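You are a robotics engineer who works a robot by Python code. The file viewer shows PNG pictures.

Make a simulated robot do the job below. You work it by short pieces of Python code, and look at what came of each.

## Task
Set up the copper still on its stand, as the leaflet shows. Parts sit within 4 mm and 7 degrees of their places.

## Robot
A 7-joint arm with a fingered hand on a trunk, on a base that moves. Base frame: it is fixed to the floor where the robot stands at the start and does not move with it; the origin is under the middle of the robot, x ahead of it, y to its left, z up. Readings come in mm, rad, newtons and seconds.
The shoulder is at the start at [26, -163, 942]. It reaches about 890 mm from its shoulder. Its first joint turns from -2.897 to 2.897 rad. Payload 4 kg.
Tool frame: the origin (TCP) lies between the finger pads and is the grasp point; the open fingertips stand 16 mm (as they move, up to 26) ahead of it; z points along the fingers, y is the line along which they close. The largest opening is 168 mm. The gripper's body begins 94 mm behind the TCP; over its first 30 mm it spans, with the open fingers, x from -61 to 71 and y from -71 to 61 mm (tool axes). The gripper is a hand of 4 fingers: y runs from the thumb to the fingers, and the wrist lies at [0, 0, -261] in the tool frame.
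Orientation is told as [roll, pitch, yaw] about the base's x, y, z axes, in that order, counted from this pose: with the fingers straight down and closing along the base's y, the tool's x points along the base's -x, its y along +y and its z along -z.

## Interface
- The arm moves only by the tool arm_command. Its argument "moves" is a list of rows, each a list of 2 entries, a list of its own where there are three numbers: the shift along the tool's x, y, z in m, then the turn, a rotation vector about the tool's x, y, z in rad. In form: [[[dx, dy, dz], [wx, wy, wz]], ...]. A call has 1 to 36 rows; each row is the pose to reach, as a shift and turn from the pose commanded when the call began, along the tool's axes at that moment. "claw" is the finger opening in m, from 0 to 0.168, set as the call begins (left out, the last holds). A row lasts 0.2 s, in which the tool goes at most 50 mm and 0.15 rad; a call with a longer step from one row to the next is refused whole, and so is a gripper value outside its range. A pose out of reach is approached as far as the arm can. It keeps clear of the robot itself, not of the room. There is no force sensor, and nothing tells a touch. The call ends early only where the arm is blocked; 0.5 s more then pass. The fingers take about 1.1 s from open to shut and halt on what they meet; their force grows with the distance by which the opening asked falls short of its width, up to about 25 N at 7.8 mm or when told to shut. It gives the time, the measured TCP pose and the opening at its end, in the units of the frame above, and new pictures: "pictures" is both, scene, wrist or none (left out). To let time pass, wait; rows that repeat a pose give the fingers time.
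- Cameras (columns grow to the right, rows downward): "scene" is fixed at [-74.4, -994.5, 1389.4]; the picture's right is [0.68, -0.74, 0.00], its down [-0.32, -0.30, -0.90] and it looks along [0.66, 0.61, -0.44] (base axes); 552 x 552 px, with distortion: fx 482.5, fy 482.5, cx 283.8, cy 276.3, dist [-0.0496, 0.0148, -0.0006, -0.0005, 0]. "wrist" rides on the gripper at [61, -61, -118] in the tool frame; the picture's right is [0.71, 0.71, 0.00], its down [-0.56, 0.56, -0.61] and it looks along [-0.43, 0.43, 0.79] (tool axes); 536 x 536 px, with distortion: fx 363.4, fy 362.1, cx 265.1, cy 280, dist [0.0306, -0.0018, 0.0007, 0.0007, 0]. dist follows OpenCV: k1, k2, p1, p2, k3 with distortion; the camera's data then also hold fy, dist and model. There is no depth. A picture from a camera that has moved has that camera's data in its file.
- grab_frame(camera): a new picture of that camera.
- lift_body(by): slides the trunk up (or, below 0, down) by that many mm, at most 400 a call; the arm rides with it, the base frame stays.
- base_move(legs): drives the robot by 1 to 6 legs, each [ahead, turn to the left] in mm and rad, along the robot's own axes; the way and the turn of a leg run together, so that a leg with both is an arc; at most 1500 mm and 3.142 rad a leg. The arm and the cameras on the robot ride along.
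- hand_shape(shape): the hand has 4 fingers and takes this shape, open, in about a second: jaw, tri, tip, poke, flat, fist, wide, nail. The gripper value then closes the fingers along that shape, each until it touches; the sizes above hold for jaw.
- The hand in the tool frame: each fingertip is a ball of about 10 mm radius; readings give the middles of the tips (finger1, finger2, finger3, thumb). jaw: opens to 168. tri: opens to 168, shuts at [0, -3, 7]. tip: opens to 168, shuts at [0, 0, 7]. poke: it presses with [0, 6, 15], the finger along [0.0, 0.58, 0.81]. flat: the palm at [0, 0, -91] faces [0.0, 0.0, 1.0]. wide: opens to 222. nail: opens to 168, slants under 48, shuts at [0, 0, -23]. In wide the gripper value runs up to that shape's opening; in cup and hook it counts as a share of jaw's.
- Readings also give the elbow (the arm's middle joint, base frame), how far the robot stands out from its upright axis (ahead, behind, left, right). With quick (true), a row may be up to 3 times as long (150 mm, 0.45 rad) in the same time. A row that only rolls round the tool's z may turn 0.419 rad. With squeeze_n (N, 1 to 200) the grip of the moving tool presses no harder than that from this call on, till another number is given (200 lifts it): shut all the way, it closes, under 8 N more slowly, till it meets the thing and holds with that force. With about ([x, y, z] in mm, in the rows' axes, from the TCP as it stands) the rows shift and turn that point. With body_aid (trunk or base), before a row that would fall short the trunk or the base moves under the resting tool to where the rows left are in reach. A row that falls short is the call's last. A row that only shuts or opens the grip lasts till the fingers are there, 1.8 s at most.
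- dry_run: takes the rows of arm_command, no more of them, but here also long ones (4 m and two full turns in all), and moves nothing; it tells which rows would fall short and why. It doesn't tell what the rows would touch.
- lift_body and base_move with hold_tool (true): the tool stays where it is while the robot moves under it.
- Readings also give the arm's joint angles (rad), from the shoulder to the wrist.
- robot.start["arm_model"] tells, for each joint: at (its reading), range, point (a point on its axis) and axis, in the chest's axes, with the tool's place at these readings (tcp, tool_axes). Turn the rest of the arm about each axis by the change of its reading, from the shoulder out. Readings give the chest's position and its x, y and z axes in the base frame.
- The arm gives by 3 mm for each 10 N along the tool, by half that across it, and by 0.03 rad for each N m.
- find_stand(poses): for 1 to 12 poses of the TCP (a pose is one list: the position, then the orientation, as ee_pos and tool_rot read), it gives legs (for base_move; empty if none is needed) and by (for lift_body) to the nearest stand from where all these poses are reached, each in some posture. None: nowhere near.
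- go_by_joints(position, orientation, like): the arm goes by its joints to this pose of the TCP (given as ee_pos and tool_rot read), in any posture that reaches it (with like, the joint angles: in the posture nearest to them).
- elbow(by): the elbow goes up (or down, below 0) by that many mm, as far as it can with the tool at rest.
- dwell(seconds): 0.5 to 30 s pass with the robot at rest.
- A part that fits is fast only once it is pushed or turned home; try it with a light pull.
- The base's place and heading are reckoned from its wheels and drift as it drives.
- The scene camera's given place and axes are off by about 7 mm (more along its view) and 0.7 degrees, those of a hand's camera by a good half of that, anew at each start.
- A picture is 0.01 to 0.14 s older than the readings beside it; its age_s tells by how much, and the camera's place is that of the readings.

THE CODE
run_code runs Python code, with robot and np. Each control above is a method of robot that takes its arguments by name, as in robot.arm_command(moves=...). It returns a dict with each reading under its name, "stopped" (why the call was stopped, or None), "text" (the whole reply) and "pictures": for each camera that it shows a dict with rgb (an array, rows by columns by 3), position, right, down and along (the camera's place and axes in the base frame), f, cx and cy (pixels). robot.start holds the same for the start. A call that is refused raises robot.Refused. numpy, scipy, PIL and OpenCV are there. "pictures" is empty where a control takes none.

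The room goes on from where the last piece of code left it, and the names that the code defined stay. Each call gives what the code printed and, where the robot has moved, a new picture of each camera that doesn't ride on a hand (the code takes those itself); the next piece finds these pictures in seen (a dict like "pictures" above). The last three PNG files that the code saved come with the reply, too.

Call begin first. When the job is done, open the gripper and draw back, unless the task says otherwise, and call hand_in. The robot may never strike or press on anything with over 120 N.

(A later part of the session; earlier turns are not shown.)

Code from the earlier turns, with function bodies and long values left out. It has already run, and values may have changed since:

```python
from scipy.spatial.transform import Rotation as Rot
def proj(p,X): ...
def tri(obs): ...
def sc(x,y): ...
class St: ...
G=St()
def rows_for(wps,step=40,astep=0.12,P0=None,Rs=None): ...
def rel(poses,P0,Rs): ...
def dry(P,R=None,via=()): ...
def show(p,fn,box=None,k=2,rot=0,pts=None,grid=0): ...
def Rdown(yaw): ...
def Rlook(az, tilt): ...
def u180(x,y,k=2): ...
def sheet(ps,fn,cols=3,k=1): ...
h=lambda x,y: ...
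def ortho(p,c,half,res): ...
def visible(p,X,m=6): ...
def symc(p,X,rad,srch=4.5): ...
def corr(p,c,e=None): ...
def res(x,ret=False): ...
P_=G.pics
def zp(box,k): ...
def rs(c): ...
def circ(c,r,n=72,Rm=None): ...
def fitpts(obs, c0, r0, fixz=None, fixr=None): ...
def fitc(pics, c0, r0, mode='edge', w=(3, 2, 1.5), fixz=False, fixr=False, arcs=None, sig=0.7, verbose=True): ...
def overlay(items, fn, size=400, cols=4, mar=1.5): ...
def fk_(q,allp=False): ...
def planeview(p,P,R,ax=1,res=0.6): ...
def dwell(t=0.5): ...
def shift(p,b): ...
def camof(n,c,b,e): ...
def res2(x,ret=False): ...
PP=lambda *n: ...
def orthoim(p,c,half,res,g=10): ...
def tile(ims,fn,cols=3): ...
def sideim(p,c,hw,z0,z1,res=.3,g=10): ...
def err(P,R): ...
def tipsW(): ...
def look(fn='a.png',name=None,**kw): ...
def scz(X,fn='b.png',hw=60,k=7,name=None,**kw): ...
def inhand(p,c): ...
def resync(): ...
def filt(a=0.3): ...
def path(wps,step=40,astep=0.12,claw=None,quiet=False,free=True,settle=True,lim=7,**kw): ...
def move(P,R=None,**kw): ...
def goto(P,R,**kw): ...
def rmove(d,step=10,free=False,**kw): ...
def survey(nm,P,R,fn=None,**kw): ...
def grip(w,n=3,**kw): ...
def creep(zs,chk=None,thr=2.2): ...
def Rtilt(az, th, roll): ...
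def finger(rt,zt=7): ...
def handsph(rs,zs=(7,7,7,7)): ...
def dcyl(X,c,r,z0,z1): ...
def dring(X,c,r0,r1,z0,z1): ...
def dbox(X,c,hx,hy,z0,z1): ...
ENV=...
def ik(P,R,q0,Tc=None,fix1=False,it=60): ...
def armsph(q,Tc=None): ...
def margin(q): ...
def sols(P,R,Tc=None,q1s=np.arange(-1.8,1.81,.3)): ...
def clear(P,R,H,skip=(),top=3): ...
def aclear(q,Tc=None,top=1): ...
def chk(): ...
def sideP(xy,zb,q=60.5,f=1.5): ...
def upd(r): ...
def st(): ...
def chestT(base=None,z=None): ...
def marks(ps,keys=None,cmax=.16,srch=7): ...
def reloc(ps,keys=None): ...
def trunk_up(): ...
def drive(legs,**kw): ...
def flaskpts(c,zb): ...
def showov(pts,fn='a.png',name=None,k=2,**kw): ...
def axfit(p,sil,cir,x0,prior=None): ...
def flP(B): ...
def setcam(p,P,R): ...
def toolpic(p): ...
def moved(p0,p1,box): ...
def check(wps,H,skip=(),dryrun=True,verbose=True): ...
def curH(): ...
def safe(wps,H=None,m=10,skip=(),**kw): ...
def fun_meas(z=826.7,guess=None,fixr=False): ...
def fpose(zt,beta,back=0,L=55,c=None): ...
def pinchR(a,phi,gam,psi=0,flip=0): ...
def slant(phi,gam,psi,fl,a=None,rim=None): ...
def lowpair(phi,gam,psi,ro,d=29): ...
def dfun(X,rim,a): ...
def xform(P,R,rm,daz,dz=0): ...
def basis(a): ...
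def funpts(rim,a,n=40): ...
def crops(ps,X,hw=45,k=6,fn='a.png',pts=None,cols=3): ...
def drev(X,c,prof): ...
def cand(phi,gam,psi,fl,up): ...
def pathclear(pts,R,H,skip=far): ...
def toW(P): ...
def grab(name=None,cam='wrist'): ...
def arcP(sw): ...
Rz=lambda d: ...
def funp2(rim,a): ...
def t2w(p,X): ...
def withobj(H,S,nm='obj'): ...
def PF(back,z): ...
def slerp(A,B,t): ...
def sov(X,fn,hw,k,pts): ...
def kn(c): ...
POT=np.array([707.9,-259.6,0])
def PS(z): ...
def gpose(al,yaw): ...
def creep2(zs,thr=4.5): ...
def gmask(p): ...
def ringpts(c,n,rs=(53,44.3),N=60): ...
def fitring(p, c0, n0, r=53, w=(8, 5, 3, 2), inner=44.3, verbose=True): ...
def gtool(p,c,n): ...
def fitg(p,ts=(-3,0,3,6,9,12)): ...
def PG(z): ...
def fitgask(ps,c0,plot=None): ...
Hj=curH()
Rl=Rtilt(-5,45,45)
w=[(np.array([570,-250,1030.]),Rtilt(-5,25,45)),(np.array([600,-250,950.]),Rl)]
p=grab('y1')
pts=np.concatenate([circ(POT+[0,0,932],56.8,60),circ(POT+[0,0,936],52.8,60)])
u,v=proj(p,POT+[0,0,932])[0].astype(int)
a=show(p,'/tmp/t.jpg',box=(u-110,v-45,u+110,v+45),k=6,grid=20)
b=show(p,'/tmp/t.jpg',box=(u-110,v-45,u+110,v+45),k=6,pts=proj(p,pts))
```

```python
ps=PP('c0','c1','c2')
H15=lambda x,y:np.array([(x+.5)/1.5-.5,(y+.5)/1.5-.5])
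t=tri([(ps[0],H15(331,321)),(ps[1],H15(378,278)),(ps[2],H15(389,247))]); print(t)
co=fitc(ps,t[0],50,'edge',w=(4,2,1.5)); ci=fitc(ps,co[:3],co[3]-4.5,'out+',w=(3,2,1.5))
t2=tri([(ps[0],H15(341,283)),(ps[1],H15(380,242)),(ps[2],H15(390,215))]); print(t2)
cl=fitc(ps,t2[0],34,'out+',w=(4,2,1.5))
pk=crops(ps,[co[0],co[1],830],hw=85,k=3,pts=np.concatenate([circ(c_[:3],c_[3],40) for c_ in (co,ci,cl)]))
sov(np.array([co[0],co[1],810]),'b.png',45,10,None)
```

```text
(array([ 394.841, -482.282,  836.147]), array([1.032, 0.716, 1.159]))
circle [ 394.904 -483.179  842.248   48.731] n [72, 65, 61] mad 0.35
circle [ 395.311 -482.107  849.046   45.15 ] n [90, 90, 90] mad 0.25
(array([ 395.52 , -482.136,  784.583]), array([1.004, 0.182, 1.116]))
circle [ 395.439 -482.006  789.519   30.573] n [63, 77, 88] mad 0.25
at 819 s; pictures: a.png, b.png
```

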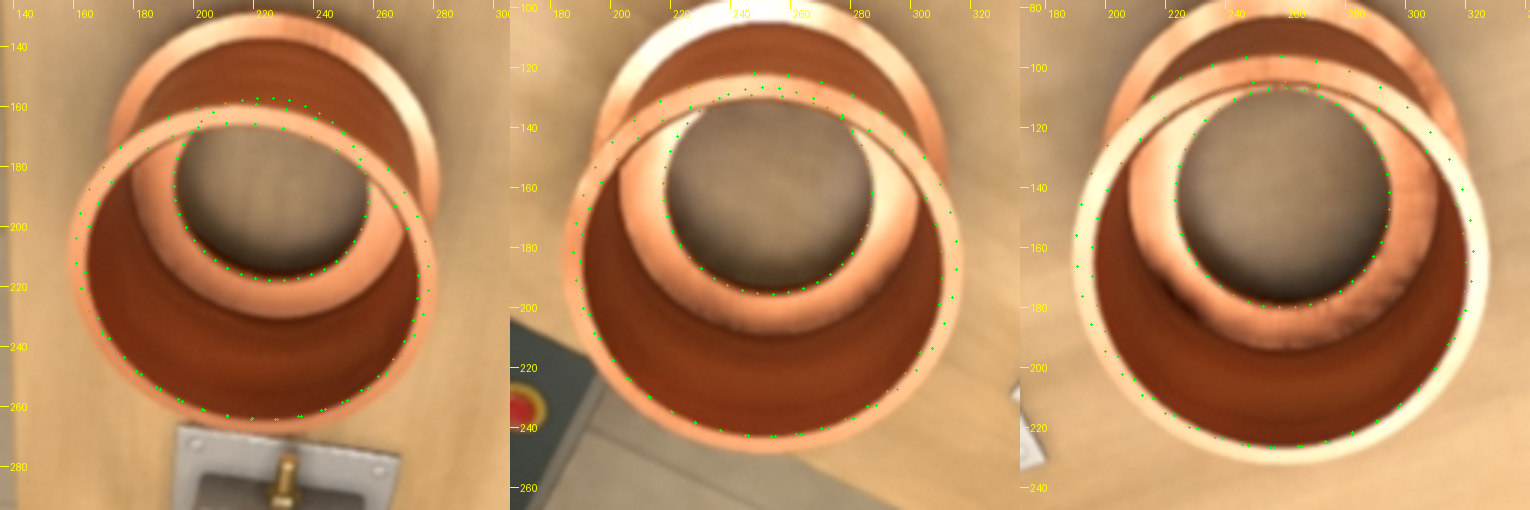

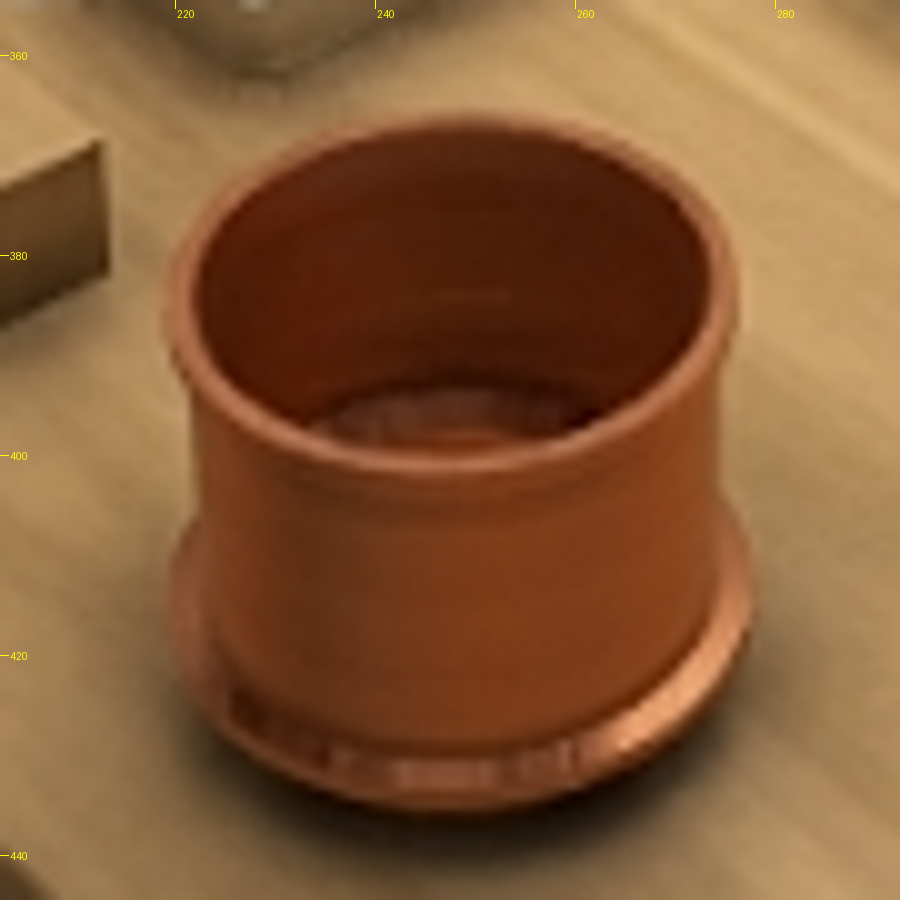

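```python
COL=np.array([395.35,-482.05,0])
arcs=[]
for p in ps:
    a=np.degrees(np.arctan2(*(p['position']-COL)[[1,0]])); arcs.append((a-70,a+70))
for z in (778,783):
    print(fitc(ps,COL+[0,0,z],47,'out+',w=(4,2,1.5),arcs=arcs), fitc(ps,COL+[0,0,z],54,'edge',w=(3,2,1.5),arcs=arcs))
p=P_['sc']; show(p,'b.png',box=(205,355,295,445),k=10,pts=proj(p,np.concatenate([circ(COL+[0,0,782],54,60),circ(COL+[0,0,849],49.5,60),circ(COL+[0,0,764.5],43,40)])))
ENV['col']=lambda X:np.minimum(dcyl(X,COL,49.5,764,849),dcyl(X,COL,54,776,784))
Rc_=Rdown(-95); Pc=COL+[0,0,835]
grip(130,2); Hc=curH()
w=[(COL+[0,0,960],Rc_),(COL+[0,0,890],Rc_),(Pc,Rc_)]
print(check(w,Hc))
```

```text
circle [ 395.191 -482.158  783.938   46.642] n [35, 35, 30] mad 0.25
circle [ 395.197 -482.09   782.348   52.857] n [35, 35, 35] mad 0.25
[ 395.191 -482.158  783.938   46.642] [ 395.197 -482.09   782.348   52.857]
circle [ 395.182 -482.211  783.655   46.609] n [35, 35, 30] mad 0.27
circle [ 395.21  -482.051  782.639   52.89 ] n [35, 35, 35] mad 0.23
[ 395.182 -482.211  783.655   46.609] [ 395.21  -482.051  782.639   52.89 ]
gap 129.3 [[73.4, -0.2, 6.8], [0.1, 72.5, 7.0], [-74.2, 0.6, 6.9], [0.1, -73.7, 7.2]] tcp [385.6, -468.0, 986.8]
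[ 395. -482.  960.] [(67.4, 'rod1', 'f2'), (95.5, 'col', 'f1')]
[ 395. -482.  890.] [(30.0, 'col', 'f1'), (50.9, 'burner', 'f2')]
[ 395. -482.  835.] [(12.0, 'col', 'f1'), (20.4, 'burner', 'f2')]
every row is in reach
12.0
at 821 s; pictures: scene, b.png
```

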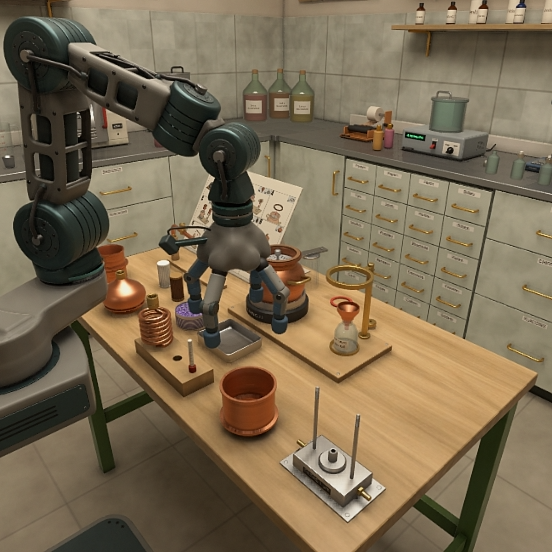

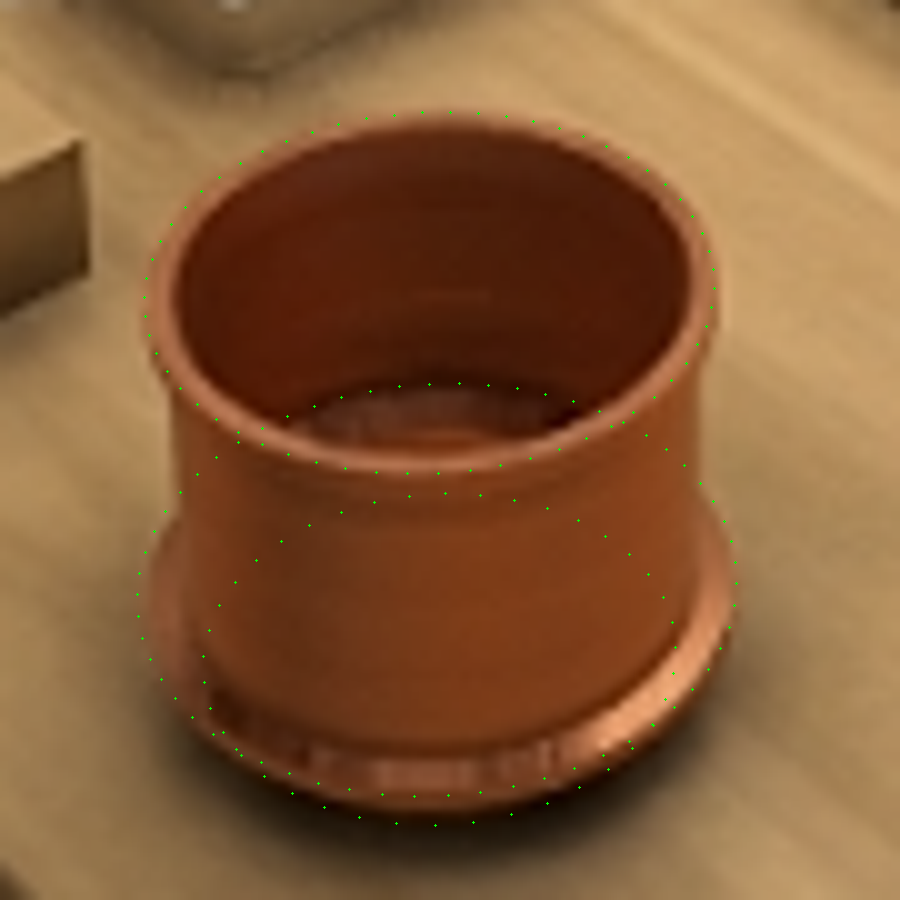

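```python
Rc_=Rdown(-140); w=[(COL+[0,0,960],Rc_),(COL+[0,0,885],Rc_)]
safe(w,Hc,m=15); p=grab('c3'); c=fitc([p],COL+[0,0,849],45.15,'out+',w=(4,2,1.5),fixz=True,fixr=True)
assert np.linalg.norm(c[:2]-COL[:2])<3
safe([(Pc,Rc_)],Hc,m=8,step=15); p=showov(np.concatenate([circ(COL+[0,0,849],45.15,60),tipsW()]),name='c4',k=1.5)
c=fitc([p],COL+[0,0,849],45.15,'out+',w=(4,2,1.5),fixz=True,fixr=True); print(inhand(p,c))
```

```text
t 824.6 pos [ 395.6 -480.5  885.5] rot [ 0.001 -0.001 -2.443] gap 129.9 q [-0.52  1.5   0.32  2.15  0.    0.67 -0.2 ] base [28.4, -261.9, -0.086] up 1.0
circle [ 395.319 -482.638  849.      45.499] n [88] mad 0.01
t 826.2 pos [ 395.5 -480.9  834.4] rot [ 0.001 -0.001 -2.443] gap 129.9 q [-0.51  1.49  0.46  2.17  0.    0.51 -0.2 ] base [28.5, -261.9, -0.086] up 1.0
circle [ 395.814 -482.806  849.      45.264] n [78] mad 0.01
[ -0.716   1.604 -14.528]
at 826 s; pictures: scene, a.png
```

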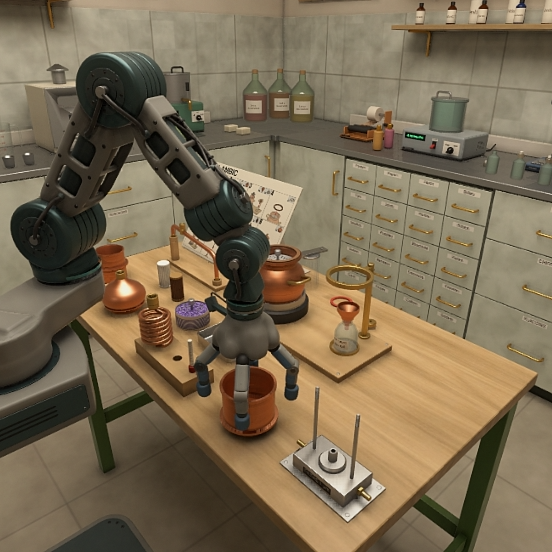

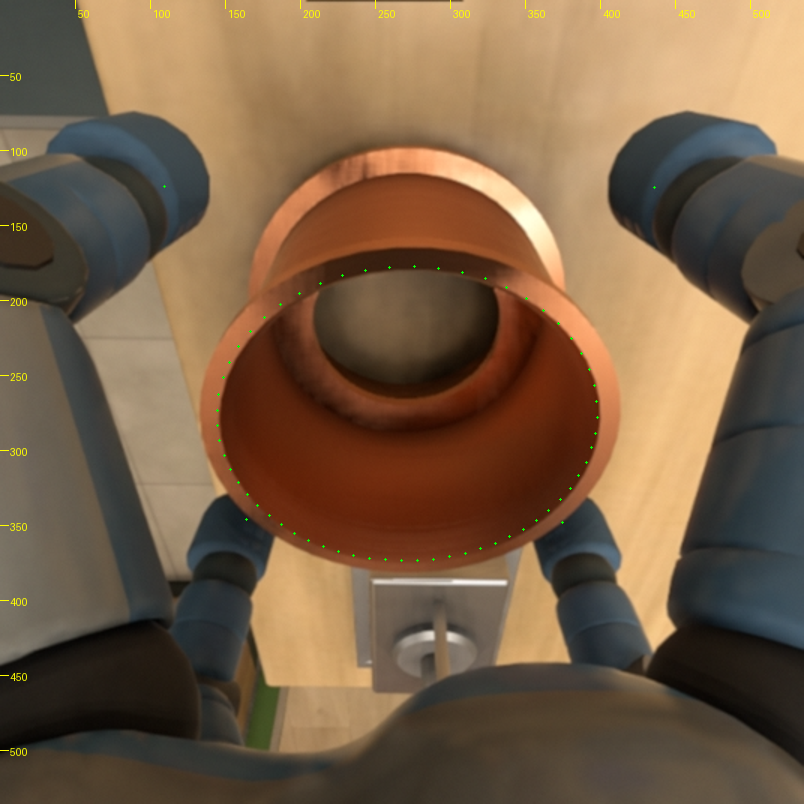

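```python
rmove([0,-0.7,0],quiet=True); grip(100,2); grip(0,4,squeeze_n=20); dwell(); print(G.r['fingertips'],G.mP-G.P)
p=grab('c5'); c=fitc([p],COL+[0,0,849],45.2,'out+',w=(4,2,1.5),fixz=True); print(inhand(p,c))
rmove([0,0,20],step=6); print(G.r['fingertips'],G.mP-G.P)
p=grab('c6'); c=fitc([p],t2w(p,[0,0,-14.5])[0],45.2,'out+',w=(4,2,1.5),fixr=True); print(inhand(p,c))
c2=fitc([p],t2w(p,[0,0,45])[0],30.5,'out+',w=(4,2,1.5),fixr=True,fixz=True); print(inhand(p,c2))
show(p,'a.png',k=1.5,pts=proj(p,np.concatenate([circ(c[:3],45.2,60),circ(c2[:3],30.5,40)]))); sov(G.mP+[0,0,-20],'b.png',55,8,None)
```

```text
gap 99.4 [[58.2, -0.1, 7.2], [-0.3, 58.6, 7.6], [-58.7, 0.1, 6.2], [0.3, -58.5, 5.4]] tcp [396.2, -480.2, 828.8]
gap 89.9 [[55.5, -0.3, 5.5], [-0.2, 55.3, 6.5], [-55.1, -0.1, 6.6], [0.0, -53.4, 5.9]] tcp [396.2, -480.2, 828.3]
[[55.5, -0.3, 5.5], [-0.2, 55.3, 6.5], [-55.1, -0.1, 6.6], [0.0, -53.4, 5.9]] [-0.402  0.283 -1.82 ]
circle [ 395.452 -482.288  849.      45.019] n [75] mad 0.01
[  0.337   0.411 -15.711]
t 832.2 pos [ 396.4 -483.6  853.7] rot [ 0.001 -0.001 -2.443] gap 89.9 q [-0.5   1.49  0.4   2.16  0.    0.57 -0.2 ] base [28.5, -261.9, -0.086] up 1.0
[[55.5, -0.3, 5.5], [-0.2, 55.3, 6.5], [-55.1, -0.1, 6.6], [0.0, -53.4, 5.9]] [ 1.002 -1.213 -1.12 ]
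circle [ 396.238 -484.11   869.215   45.2  ] n [71] mad 0.01
[  0.097   0.666 -15.292]
circle [ 396.171 -482.568  808.924   30.5  ] n [63] mad 0.2
[ 1.149 -0.545 44.998]
at 832 s; pictures: scene, a.png, b.png
```

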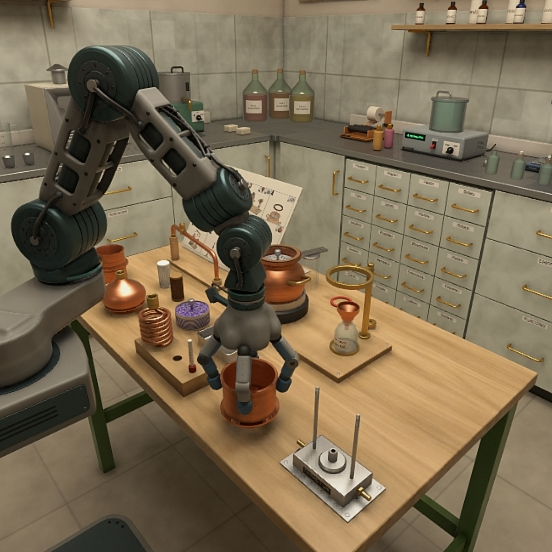

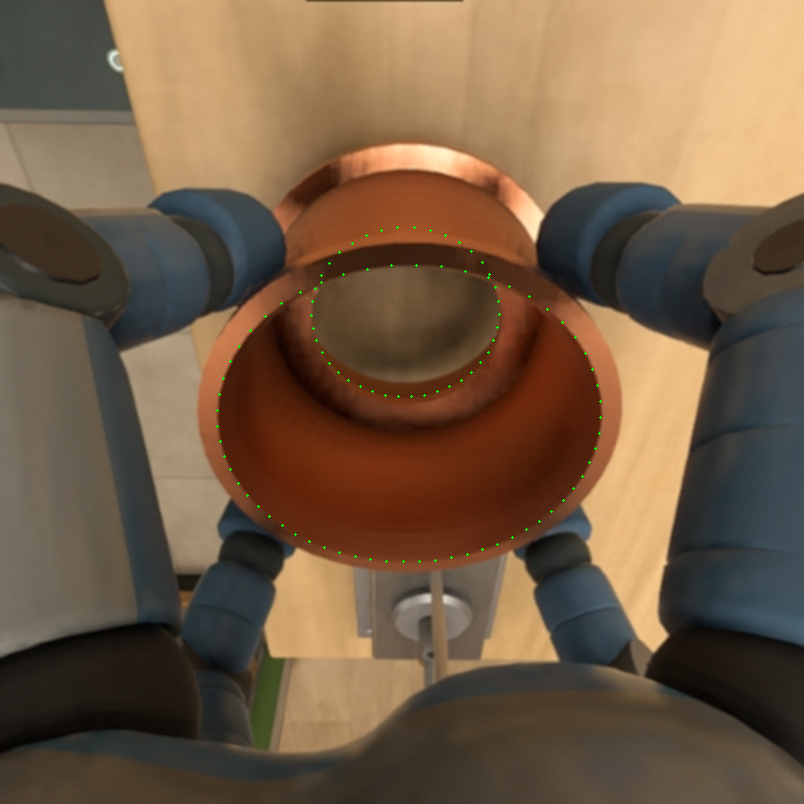

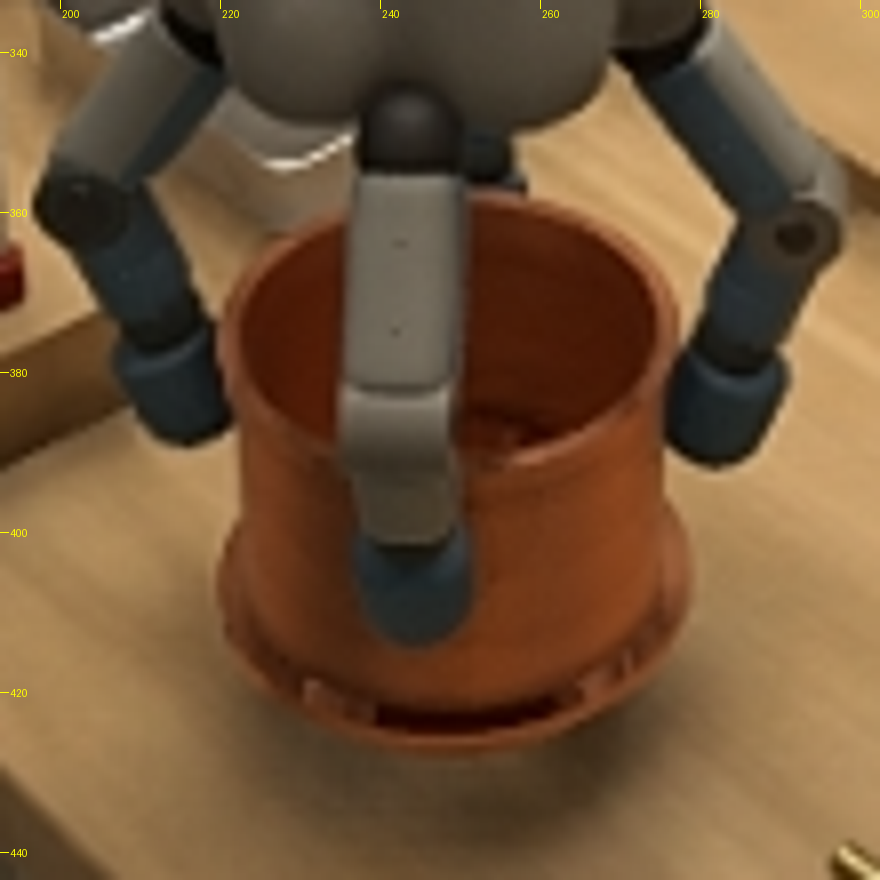

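```python
ENV.pop('col'); 
def cylsph(r,zs,n=24,c=(0,0)): return np.array([(c[0]+r*np.cos(a),c[1]+r*np.sin(a),z,0) for z in zs for a in np.arange(n)*2*np.pi/n])
HC=withobj(curH(),np.concatenate([cylsph(53,[54]),cylsph(43,[69]),cylsph(49.5,[-15])]),'col')
w=[(np.array([396,-482,960.]),Rc_),(np.array([480,-420,1055.]),Rc_),(POT+[0,0,1055],Rc_),(POT+[0,0,1020],Rc_)]
print(check(w,HC)); safe(w,HC,m=10,step=30)
p=grab('c7'); c=fitc([p],t2w(p,[0,0,-15.3])[0],45.2,'out+',w=(4,2,1.5),fixr=True); print(inhand(p,c))
gtop=np.concatenate([circ(POT+[0,0,935.3],52.8,60),circ(POT+[0,0,935.3],44.2,60),circ(POT+[0,0,933],56.8,60)])
show(p,'a.png',k=2,grid=50,pts=proj(p,gtop)); sov(POT+[0,0,960],'b.png',45,9,None)
```

```text
[ 396. -482.  960.] [(31.4, 'table', 'col'), (52.6, 'burner', 'col')]
[ 480. -420. 1055.] [(95.4, 'rod1', 'col'), (95.5, 'burner', 'col')]
[ 708. -260. 1055.] [(47.0, 'sieve', 'col'), (49.5, 'gasket', 'col')]
[ 708. -260. 1020.] [(14.5, 'gasket', 'col'), (19.0, 'pot', 'col')]
every row is in reach
14.5
t 837.3 pos [ 706.2 -260.5 1016.8] rot [ 0.001 -0.001 -2.443] gap 89.6 q [-0.58  0.64  0.65  1.1   0.01  1.39  0.72] base [28.5, -261.9, -0.086] up 1.0
circle [ 707.137 -261.571 1032.172   45.2  ] n [82] mad 0.02
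[  0.028   1.128 -15.266]
at 837 s; pictures: scene, a.png, b.png
```

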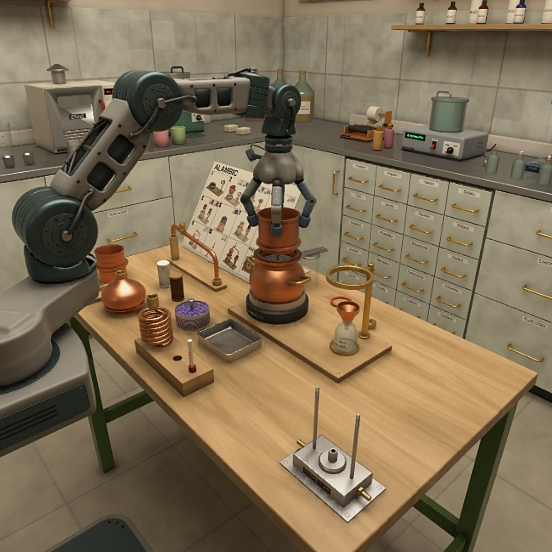

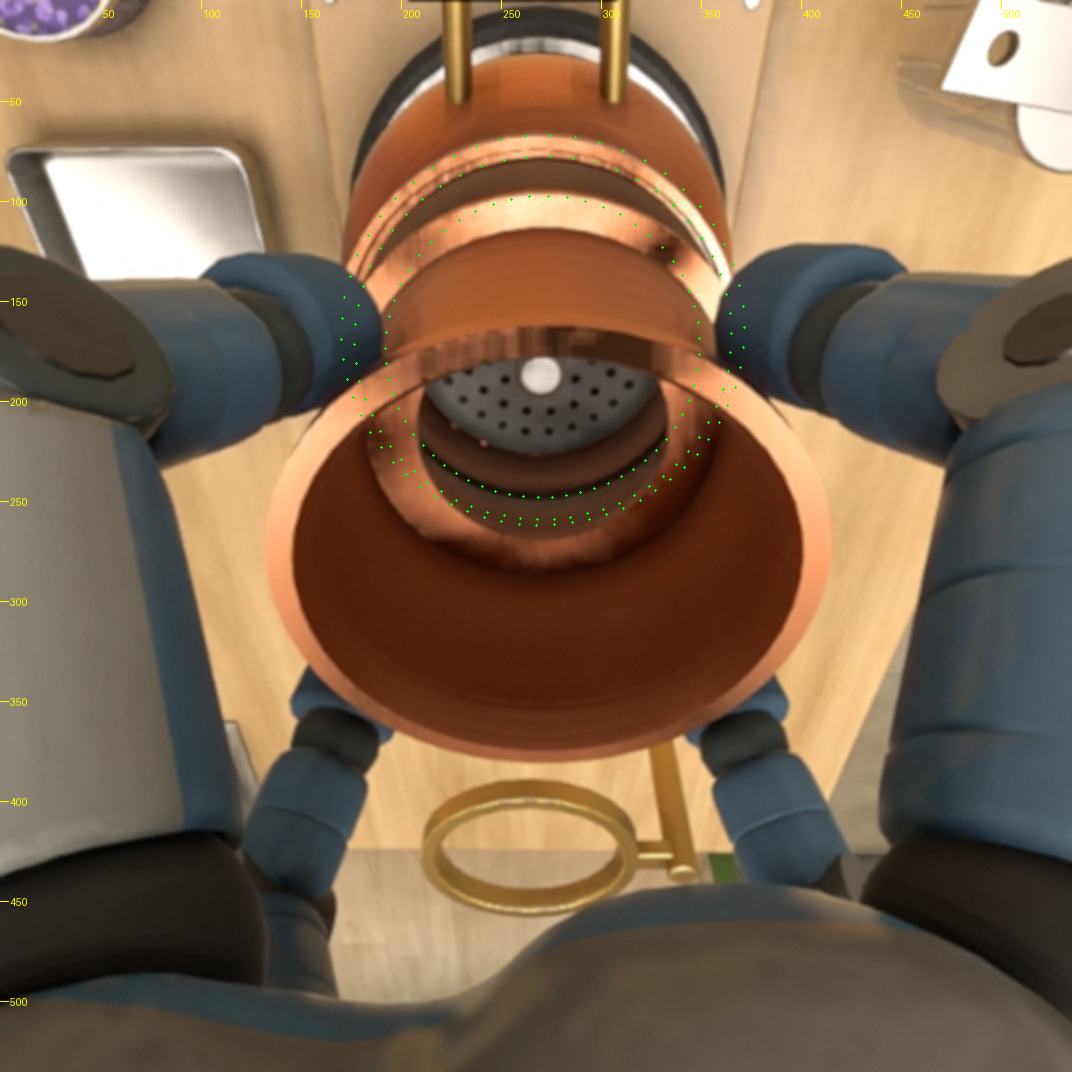

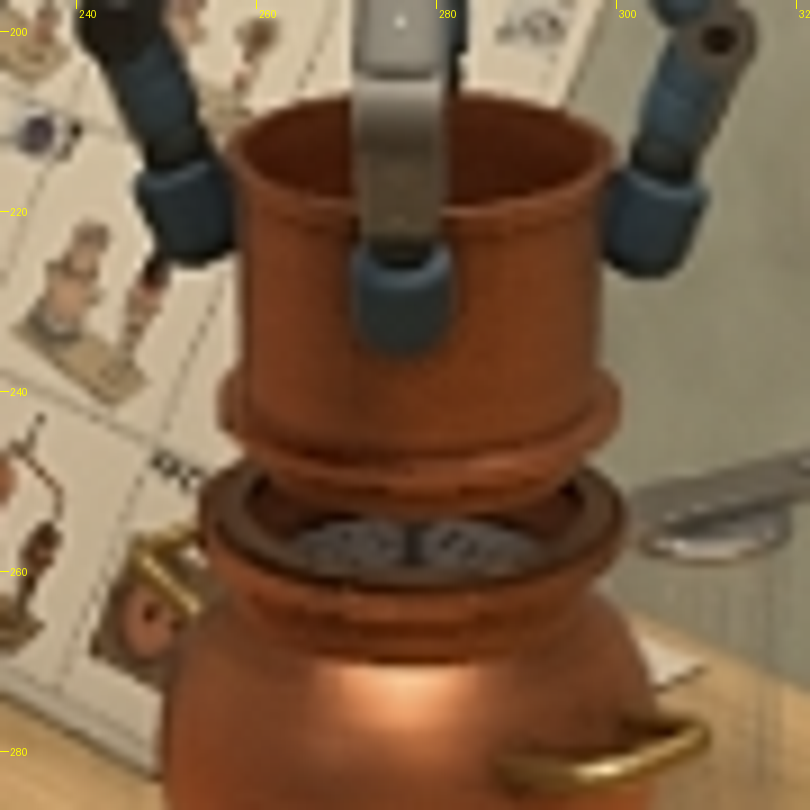

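```python
cf=fitc([p],t2w(p,[0.5,0,50.9])[0],46.6,'out+',w=(4,2,1.5),fixr=True,fixz=True,arcs=[(30,140)]); f_t=inhand(p,cf); print(f_t,G.P,G.mP)
c2=fitc([p],t2w(p,[0,0,44.5])[0],30.5,'out+',w=(4,2,1.5),fixr=True,fixz=True); print(inhand(p,c2))
tgt=np.array([707.9,-259.4,0])-(Rc_@f_t)*[1,1,0]
move(tgt+[0,0,1008],Rc_,step=5)
def rep(nm=None):
    e=G.mP-G.P; a=Rot.from_matrix(G.mR@G.R.T).as_rotvec(); print('P',G.P.round(1),'m',G.mP.round(1),'e',e.round(1),'a',(a*1000).round(0),'tz',np.array(G.r['fingertips'])[:,2],G.r['finger_gap']); return e
for z in (1002,997,993,990.5,988.5):
    move(tgt+[0,0,z],Rc_,step=3,free=False,quiet=True); e=rep()
    if e[2]>2: break
p=grab('c8'); c=fitc([p],t2w(p,[0,0,-15.3])[0],45.2,'out+',w=(4,2,1.5),fixr=True); print(inhand(p,c))
show(p,'a.png',k=2,grid=50,pts=proj(p,gtop)); sov(POT+[0,0,960],'b.png',45,9,None)
```

```text
circle [ 707.121 -261.519  966.003   46.6  ] n [26] mad 0.23
[ 0.138  0.99  50.902] [ 707.402 -259.857 1019.04 ] [ 706.239 -260.456 1016.8  ]
circle [ 706.891 -262.473  972.404   30.501] n [62] mad 0.26
[-0.66   1.582 44.503]
t 838.9 pos [ 707.2 -259.6 1007.2] rot [ 0.001 -0.001 -2.443] gap 89.6 q [-0.58  0.65  0.66  1.13  0.01  1.35  0.72] base [28.5, -261.9, -0.086] up 1.0
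P [ 707.2 -258.7 1002. ] m [ 707.4 -259.3 1001.3] e [ 0.3 -0.5 -0.7] a [-1.  0.  1.] tz [5.5 6.5 6.6 5.9] 89.6
P [ 707.2 -258.7  997. ] m [ 708.8 -258.7  997.5] e [ 1.7 -0.   0.5] a [-1.  0.  1.] tz [5.5 6.5 6.6 5.9] 89.6
P [ 707.2 -258.7  993. ] m [ 707.4 -257.9  992.8] e [ 0.3  0.9 -0.2] a [-1.  3.  1.] tz [5.5 6.5 6.6 5.9] 89.6
P [ 707.2 -258.7  990.5] m [ 706.7 -258.5  991.3] e [-0.4  0.3  0.8] a [-1.  0.  1.] tz [5.5 6.5 6.6 5.9] 89.6
P [ 707.2 -258.7  988.5] m [ 707.  -258.   990.8] e [-0.1  0.8  2.3] a [-4.  0. -1.] tz [5.5 6.5 6.6 6.5] 88.1
circle [ 707.2   -259.247 1005.568   45.2  ] n [82] mad 0.03
[ -0.05    0.949 -15.595]
at 846 s; pictures: scene, a.png, b.png
```

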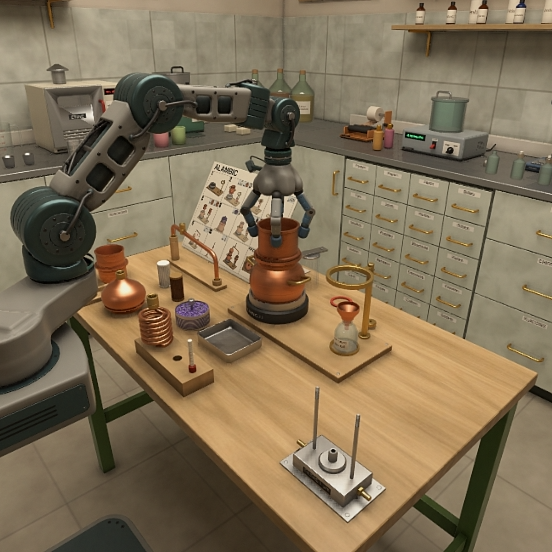

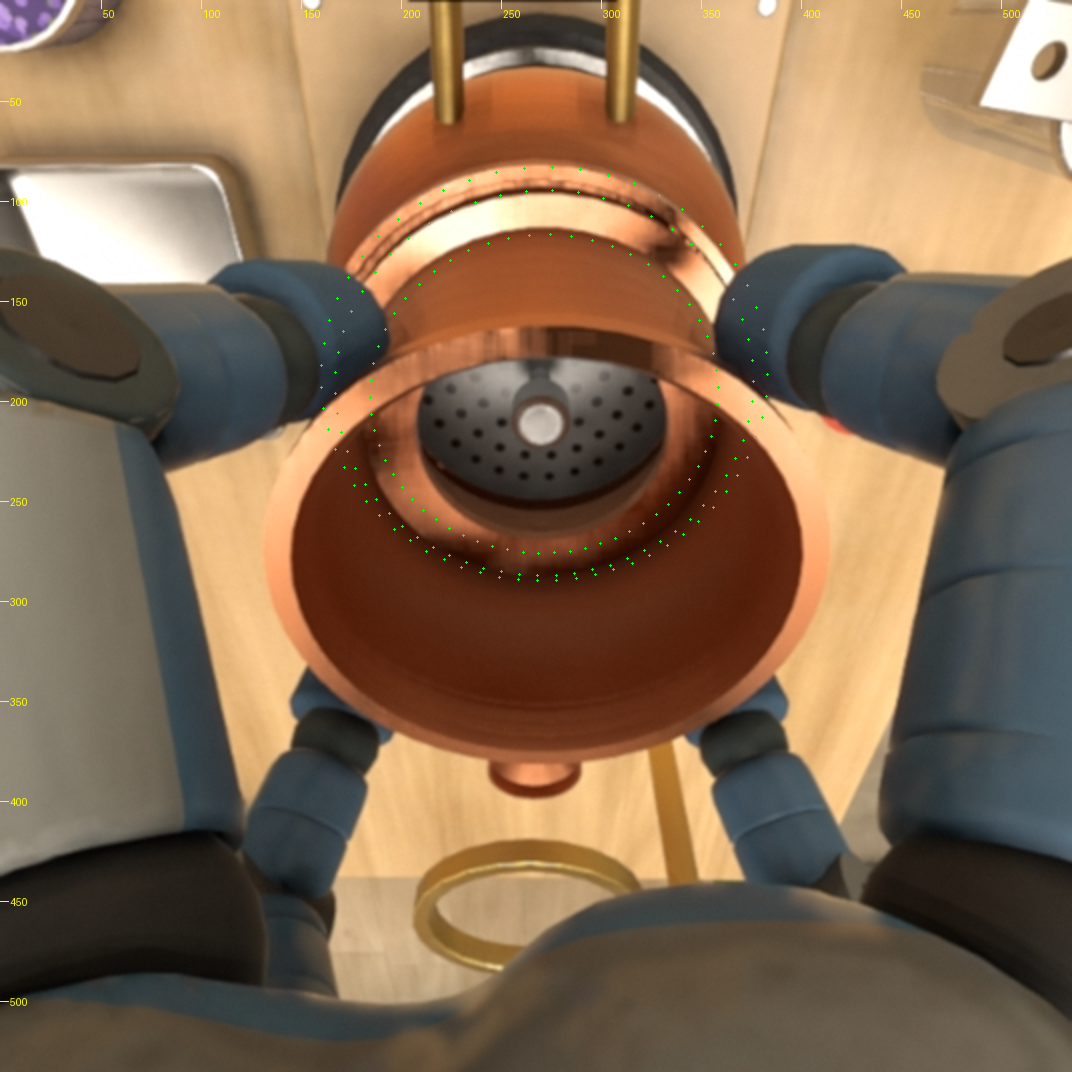

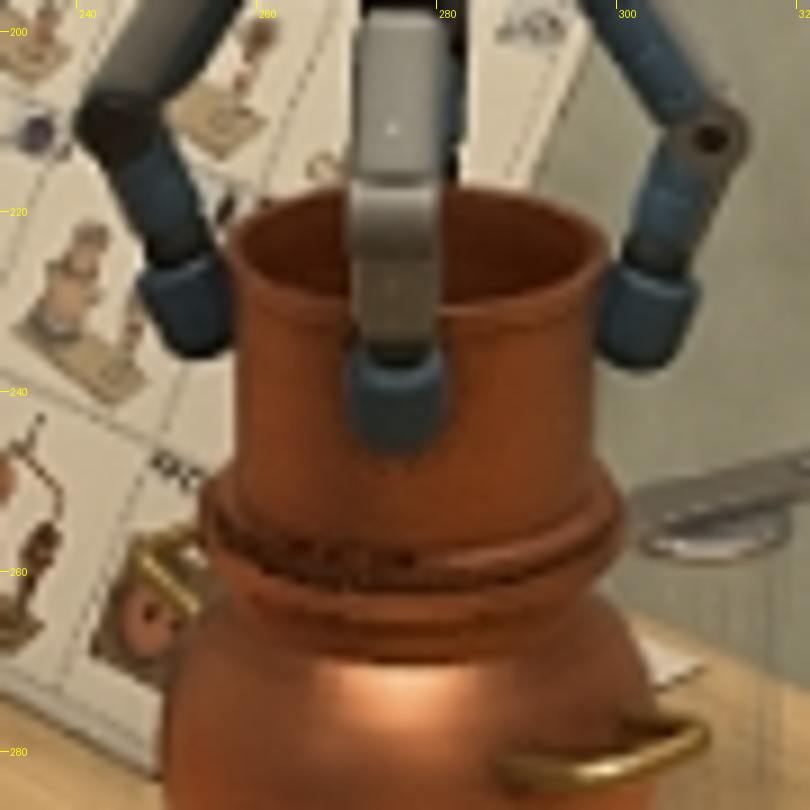

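```python
rmove([0,0,1],quiet=True); grip(130,3); rmove([0,0,65],step=15); grab('d0')
move(np.array([690,-255,1070.]),Rdown(-60)); grab('d1')
ps=PP('d0','d1'); ct=fitc(ps,POT+[0,0,1005.5],45.2,'out+',w=(4,2,1.5)); CT=ct[:3].copy()
ENV['col']=lambda X:np.minimum(dcyl(X,POT,49.5,935,1006),dcyl(X,POT,54,935,940)); ENV.pop('sieve',None)
Hj=curH()
w=[(np.array([600,-150,1090.]),Rdown(-20)),(np.array([520,130,1010.]),Rdown(10))]
print(check(w,Hj)); safe(w,Hj,m=20); look('a.png','b0',k=1.5)
safe([(np.array([500,215,990.]),Rdown(-50))],Hj,m=20); look('b.png','b1',k=1.5)
safe([(np.array([520,230,990.]),Rdown(-120))],Hj,m=20); look('c.png','b2',k=1.5)
```

```text
gap 132.2 [[74.7, -0.2, 7.2], [-0.1, 75.7, 7.3], [-73.9, 0.2, 7.4], [0.4, -75.4, 6.9]] tcp [709.5, -257.9, 986.0]
t 850.2 pos [ 708.  -258.8 1054.4] rot [ 0.001 -0.003 -2.443] gap 132.2 q [-0.52  0.56  0.63  1.01  0.03  1.5   0.72] base [28.5, -261.9, -0.086] up 1.0
t 853.5 pos [ 689.4 -255.4 1071.3] rot [-0.001 -0.004 -1.047] gap 132.2 q [-0.44  0.46  0.51  1.15  0.02  1.48 -0.65] base [28.5, -261.9, -0.086] up 1.0
circle [ 708.235 -260.541 1004.634   45.635] n [90, 87] mad 0.42
[ 600. -150. 1090.] [(48.2, 'col', 'f2'), (65.0, 'leaf', 'f1')]
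[ 520.  130. 1010.] [(80.8, 'col', 'f2'), (105.8, 'leaf', 'f2')]
every row is in reach
48.2
t 857.4 pos [ 519.6  128.4 1010.8] rot [0.    0.006 0.175] gap 132.2 q [-1.    0.24  0.42  1.49 -0.    1.23 -1.06] base [28.5, -261.9, -0.086] up 1.0
t 860.2 pos [499.9 216.8 991.2] rot [-0.    -0.001 -0.875] gap 132.2 q [-1.16  0.28  0.65  1.2   0.    1.29  0.1 ] base [28.5, -261.9, -0.086] up 1.0
t 863.3 pos [520.1 230.2 989.5] rot [-0.005  0.001 -2.09 ] gap 132.2 q [-1.24  0.4   0.81  0.94 -0.02  1.4   1.3 ] base [28.5, -261.9, -0.086] up 1.0
at 863 s; pictures: scene, a.png, b.png, c.png
```

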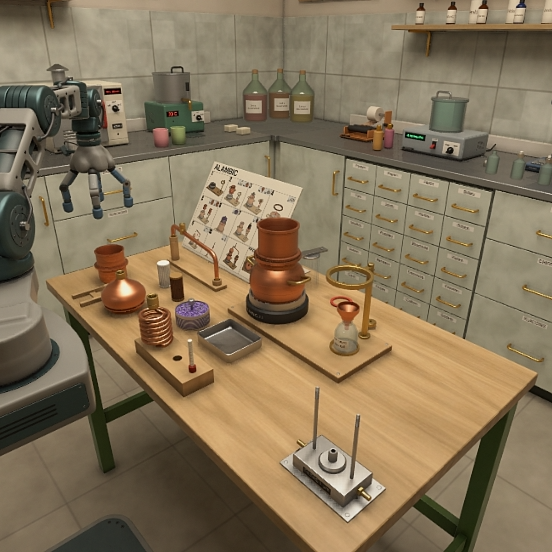

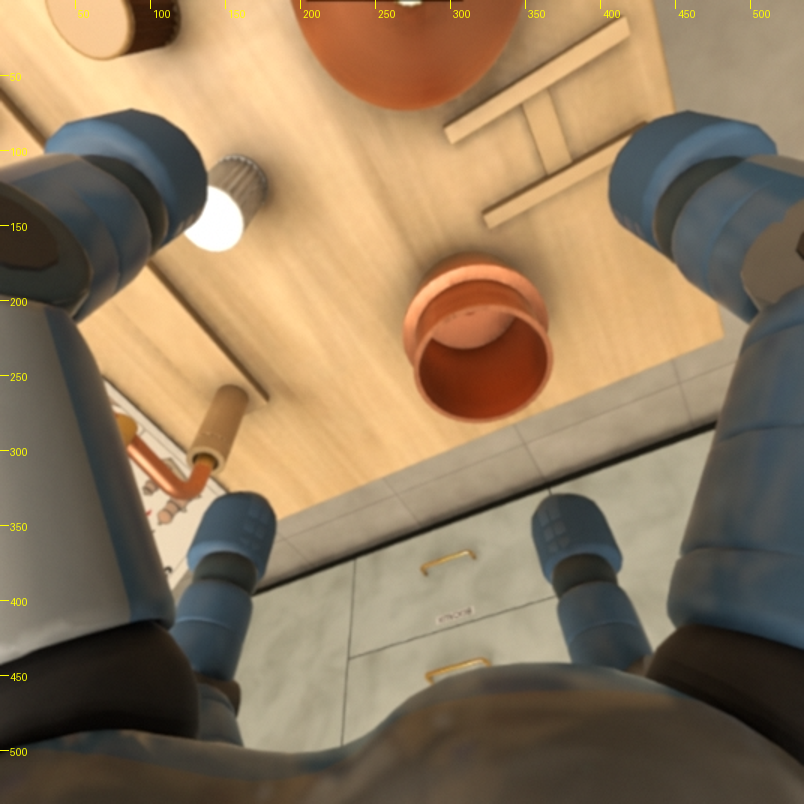

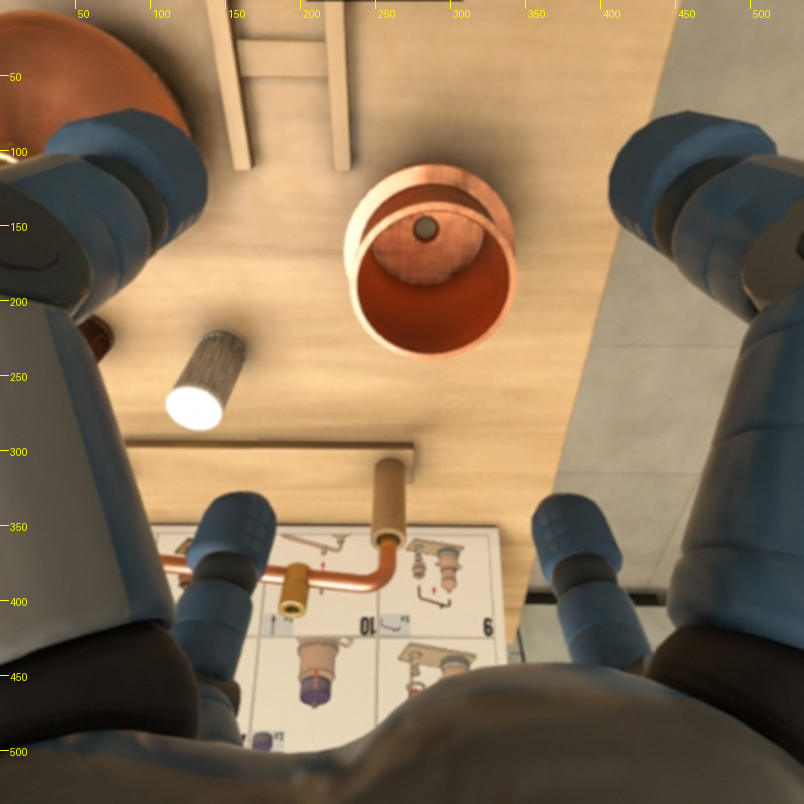

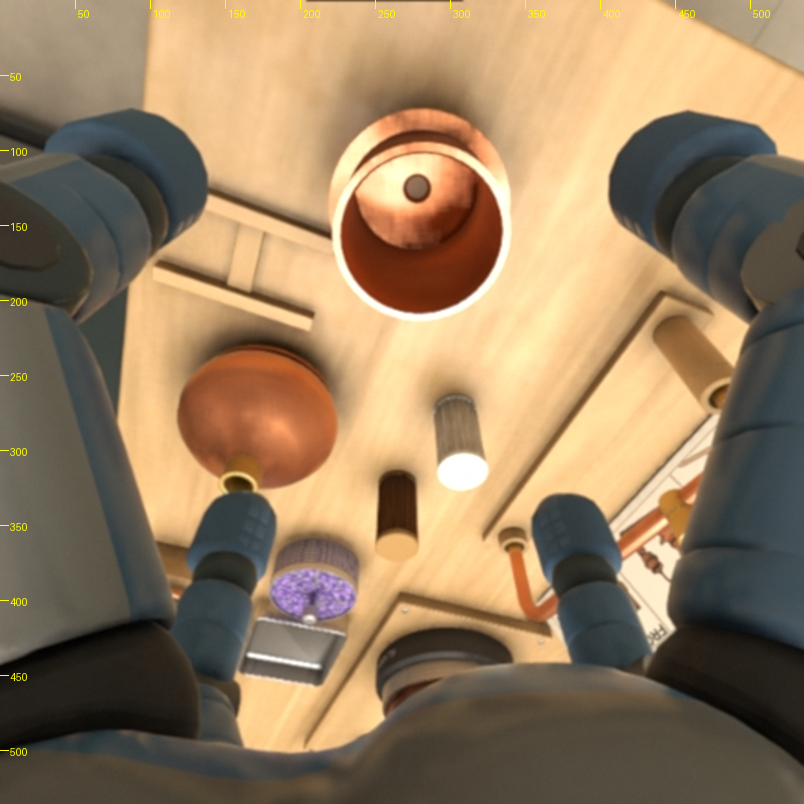

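```python
ps=PP('b0','b1','b2')
ci=fitc(ps,[530.9,230.5,852],37.6,'out+',w=(4,2,1.5)); BK=ci[:3]*[1,1,0]
hole=tri([(ps[1],H15(425,228)),(ps[2],H15(416,188))]); print(hole)
ch=fitc(ps[1:],hole[0],8,'out+',w=(3,2,1.5))
arcs=[]
for p in ps:
    a=np.degrees(np.arctan2(*(p['position']-BK)[[1,0]])); arcs.append((a-70,a+70))
cf=fitc(ps,BK+[0,0,817],39.5,'out+',w=(5,3,1.5),arcs=arcs); cg=fitc(ps,cf[:3],48,'edge',w=(4,2,1.5),arcs=arcs)
pk=crops(ps,BK+[0,0,825],hw=80,k=3,pts=np.concatenate([circ(c_[:3],c_[3],40) for c_ in (ci,cf,cg,ch)]))
sov(BK+[0,0,810],'b.png',30,14,np.concatenate([circ(c_[:3],c_[3],40) for c_ in (ci,cg)]))
```

```text
circle [529.308 228.5   853.158  37.606] n [64, 90, 90] mad 0.27
(array([528.677, 228.279, 767.616]), array([0.241, 0.241]))
circle [528.943 228.552 768.662   8.133] n [90, 90] mad 0.24
circle [529.762 228.458 811.964  38.773] n [35, 35, 28] mad 0.26
circle [529.419 228.427 810.329  46.834] n [35, 35, 35] mad 0.25
at 863 s; pictures: a.png, b.png
```

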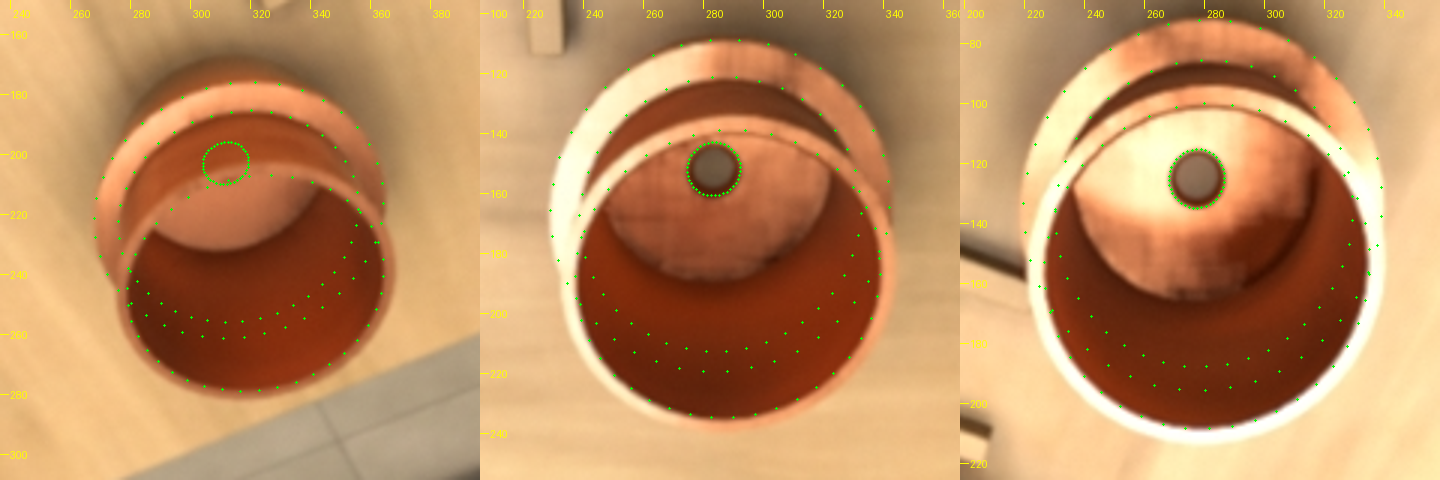

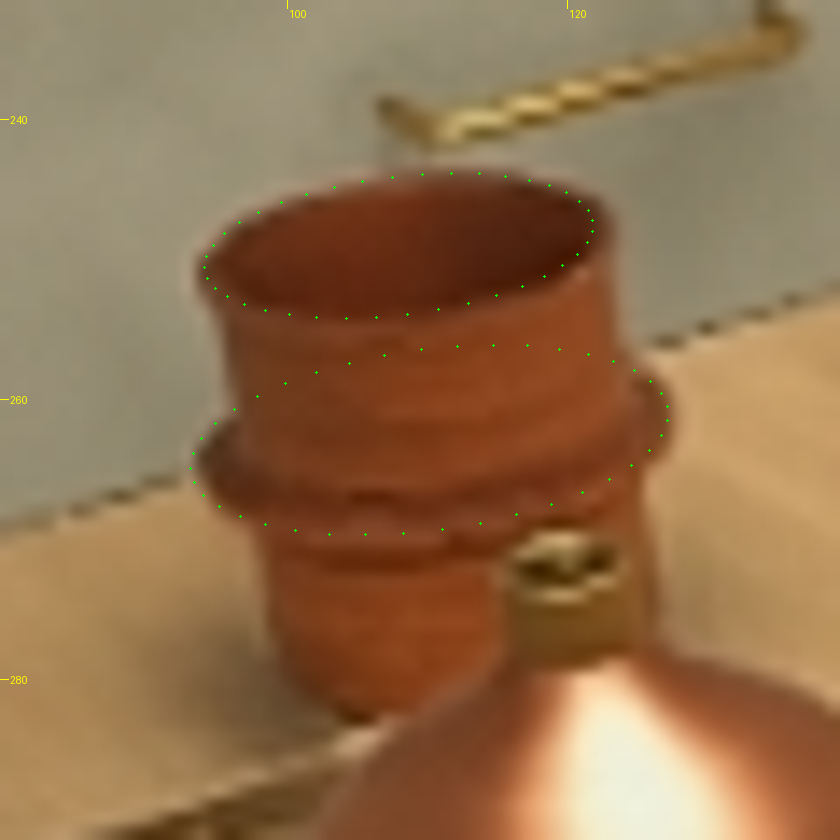

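```python
ENV['bucket']=lambda X:np.minimum(dcyl(X,BK,41,764,853),dcyl(X,BK,47,805,812))
Rb=Rdown(-95); Pb=BK+[0,0,842]
grip(115,2); Hb_=curH()
safe([(BK+[0,0,890],Rb)],Hb_,m=15); p=grab('b3'); c=fitc([p],BK+[0,0,853],37.6,'out+',w=(4,2,1.5),fixz=True)
assert np.linalg.norm(c[:2]-BK[:2])<3
safe([(Pb,Rb)],Hb_,m=8,step=15); p=showov(np.concatenate([circ(BK+[0,0,853],37.6,60),tipsW()]),name='b4',k=1.5)
c=fitc([p],BK+[0,0,853],37.6,'out+',w=(4,2,1.5),fixz=True); print(inhand(p,c))
```

```text
gap 116.5 [[65.5, 0.2, 7.3], [-0.4, 65.4, 6.8], [-66.6, 0.2, 6.9], [0.4, -67.0, 6.6]] tcp [523.3, 231.8, 984.8]
t 866.5 pos [530.8 228.  891. ] rot [-0.002  0.004 -1.66 ] gap 116.9 q [-1.21  0.38  0.93  1.08 -0.01  1.13  0.85] base [28.5, -261.9, -0.086] up 1.0
circle [529.546 227.982 853.     37.675] n [80] mad 0.02
t 868.1 pos [530.  229.4 841.6] rot [-0.002  0.004 -1.66 ] gap 116.9 q [-1.2   0.37  1.02  1.09 -0.    1.03  0.85] base [28.5, -261.9, -0.086] up 1.0
circle [529.823 228.112 853.     37.907] n [81] mad 0.02
[ -1.306  -0.166 -11.36 ]
at 868 s; pictures: scene, a.png
```

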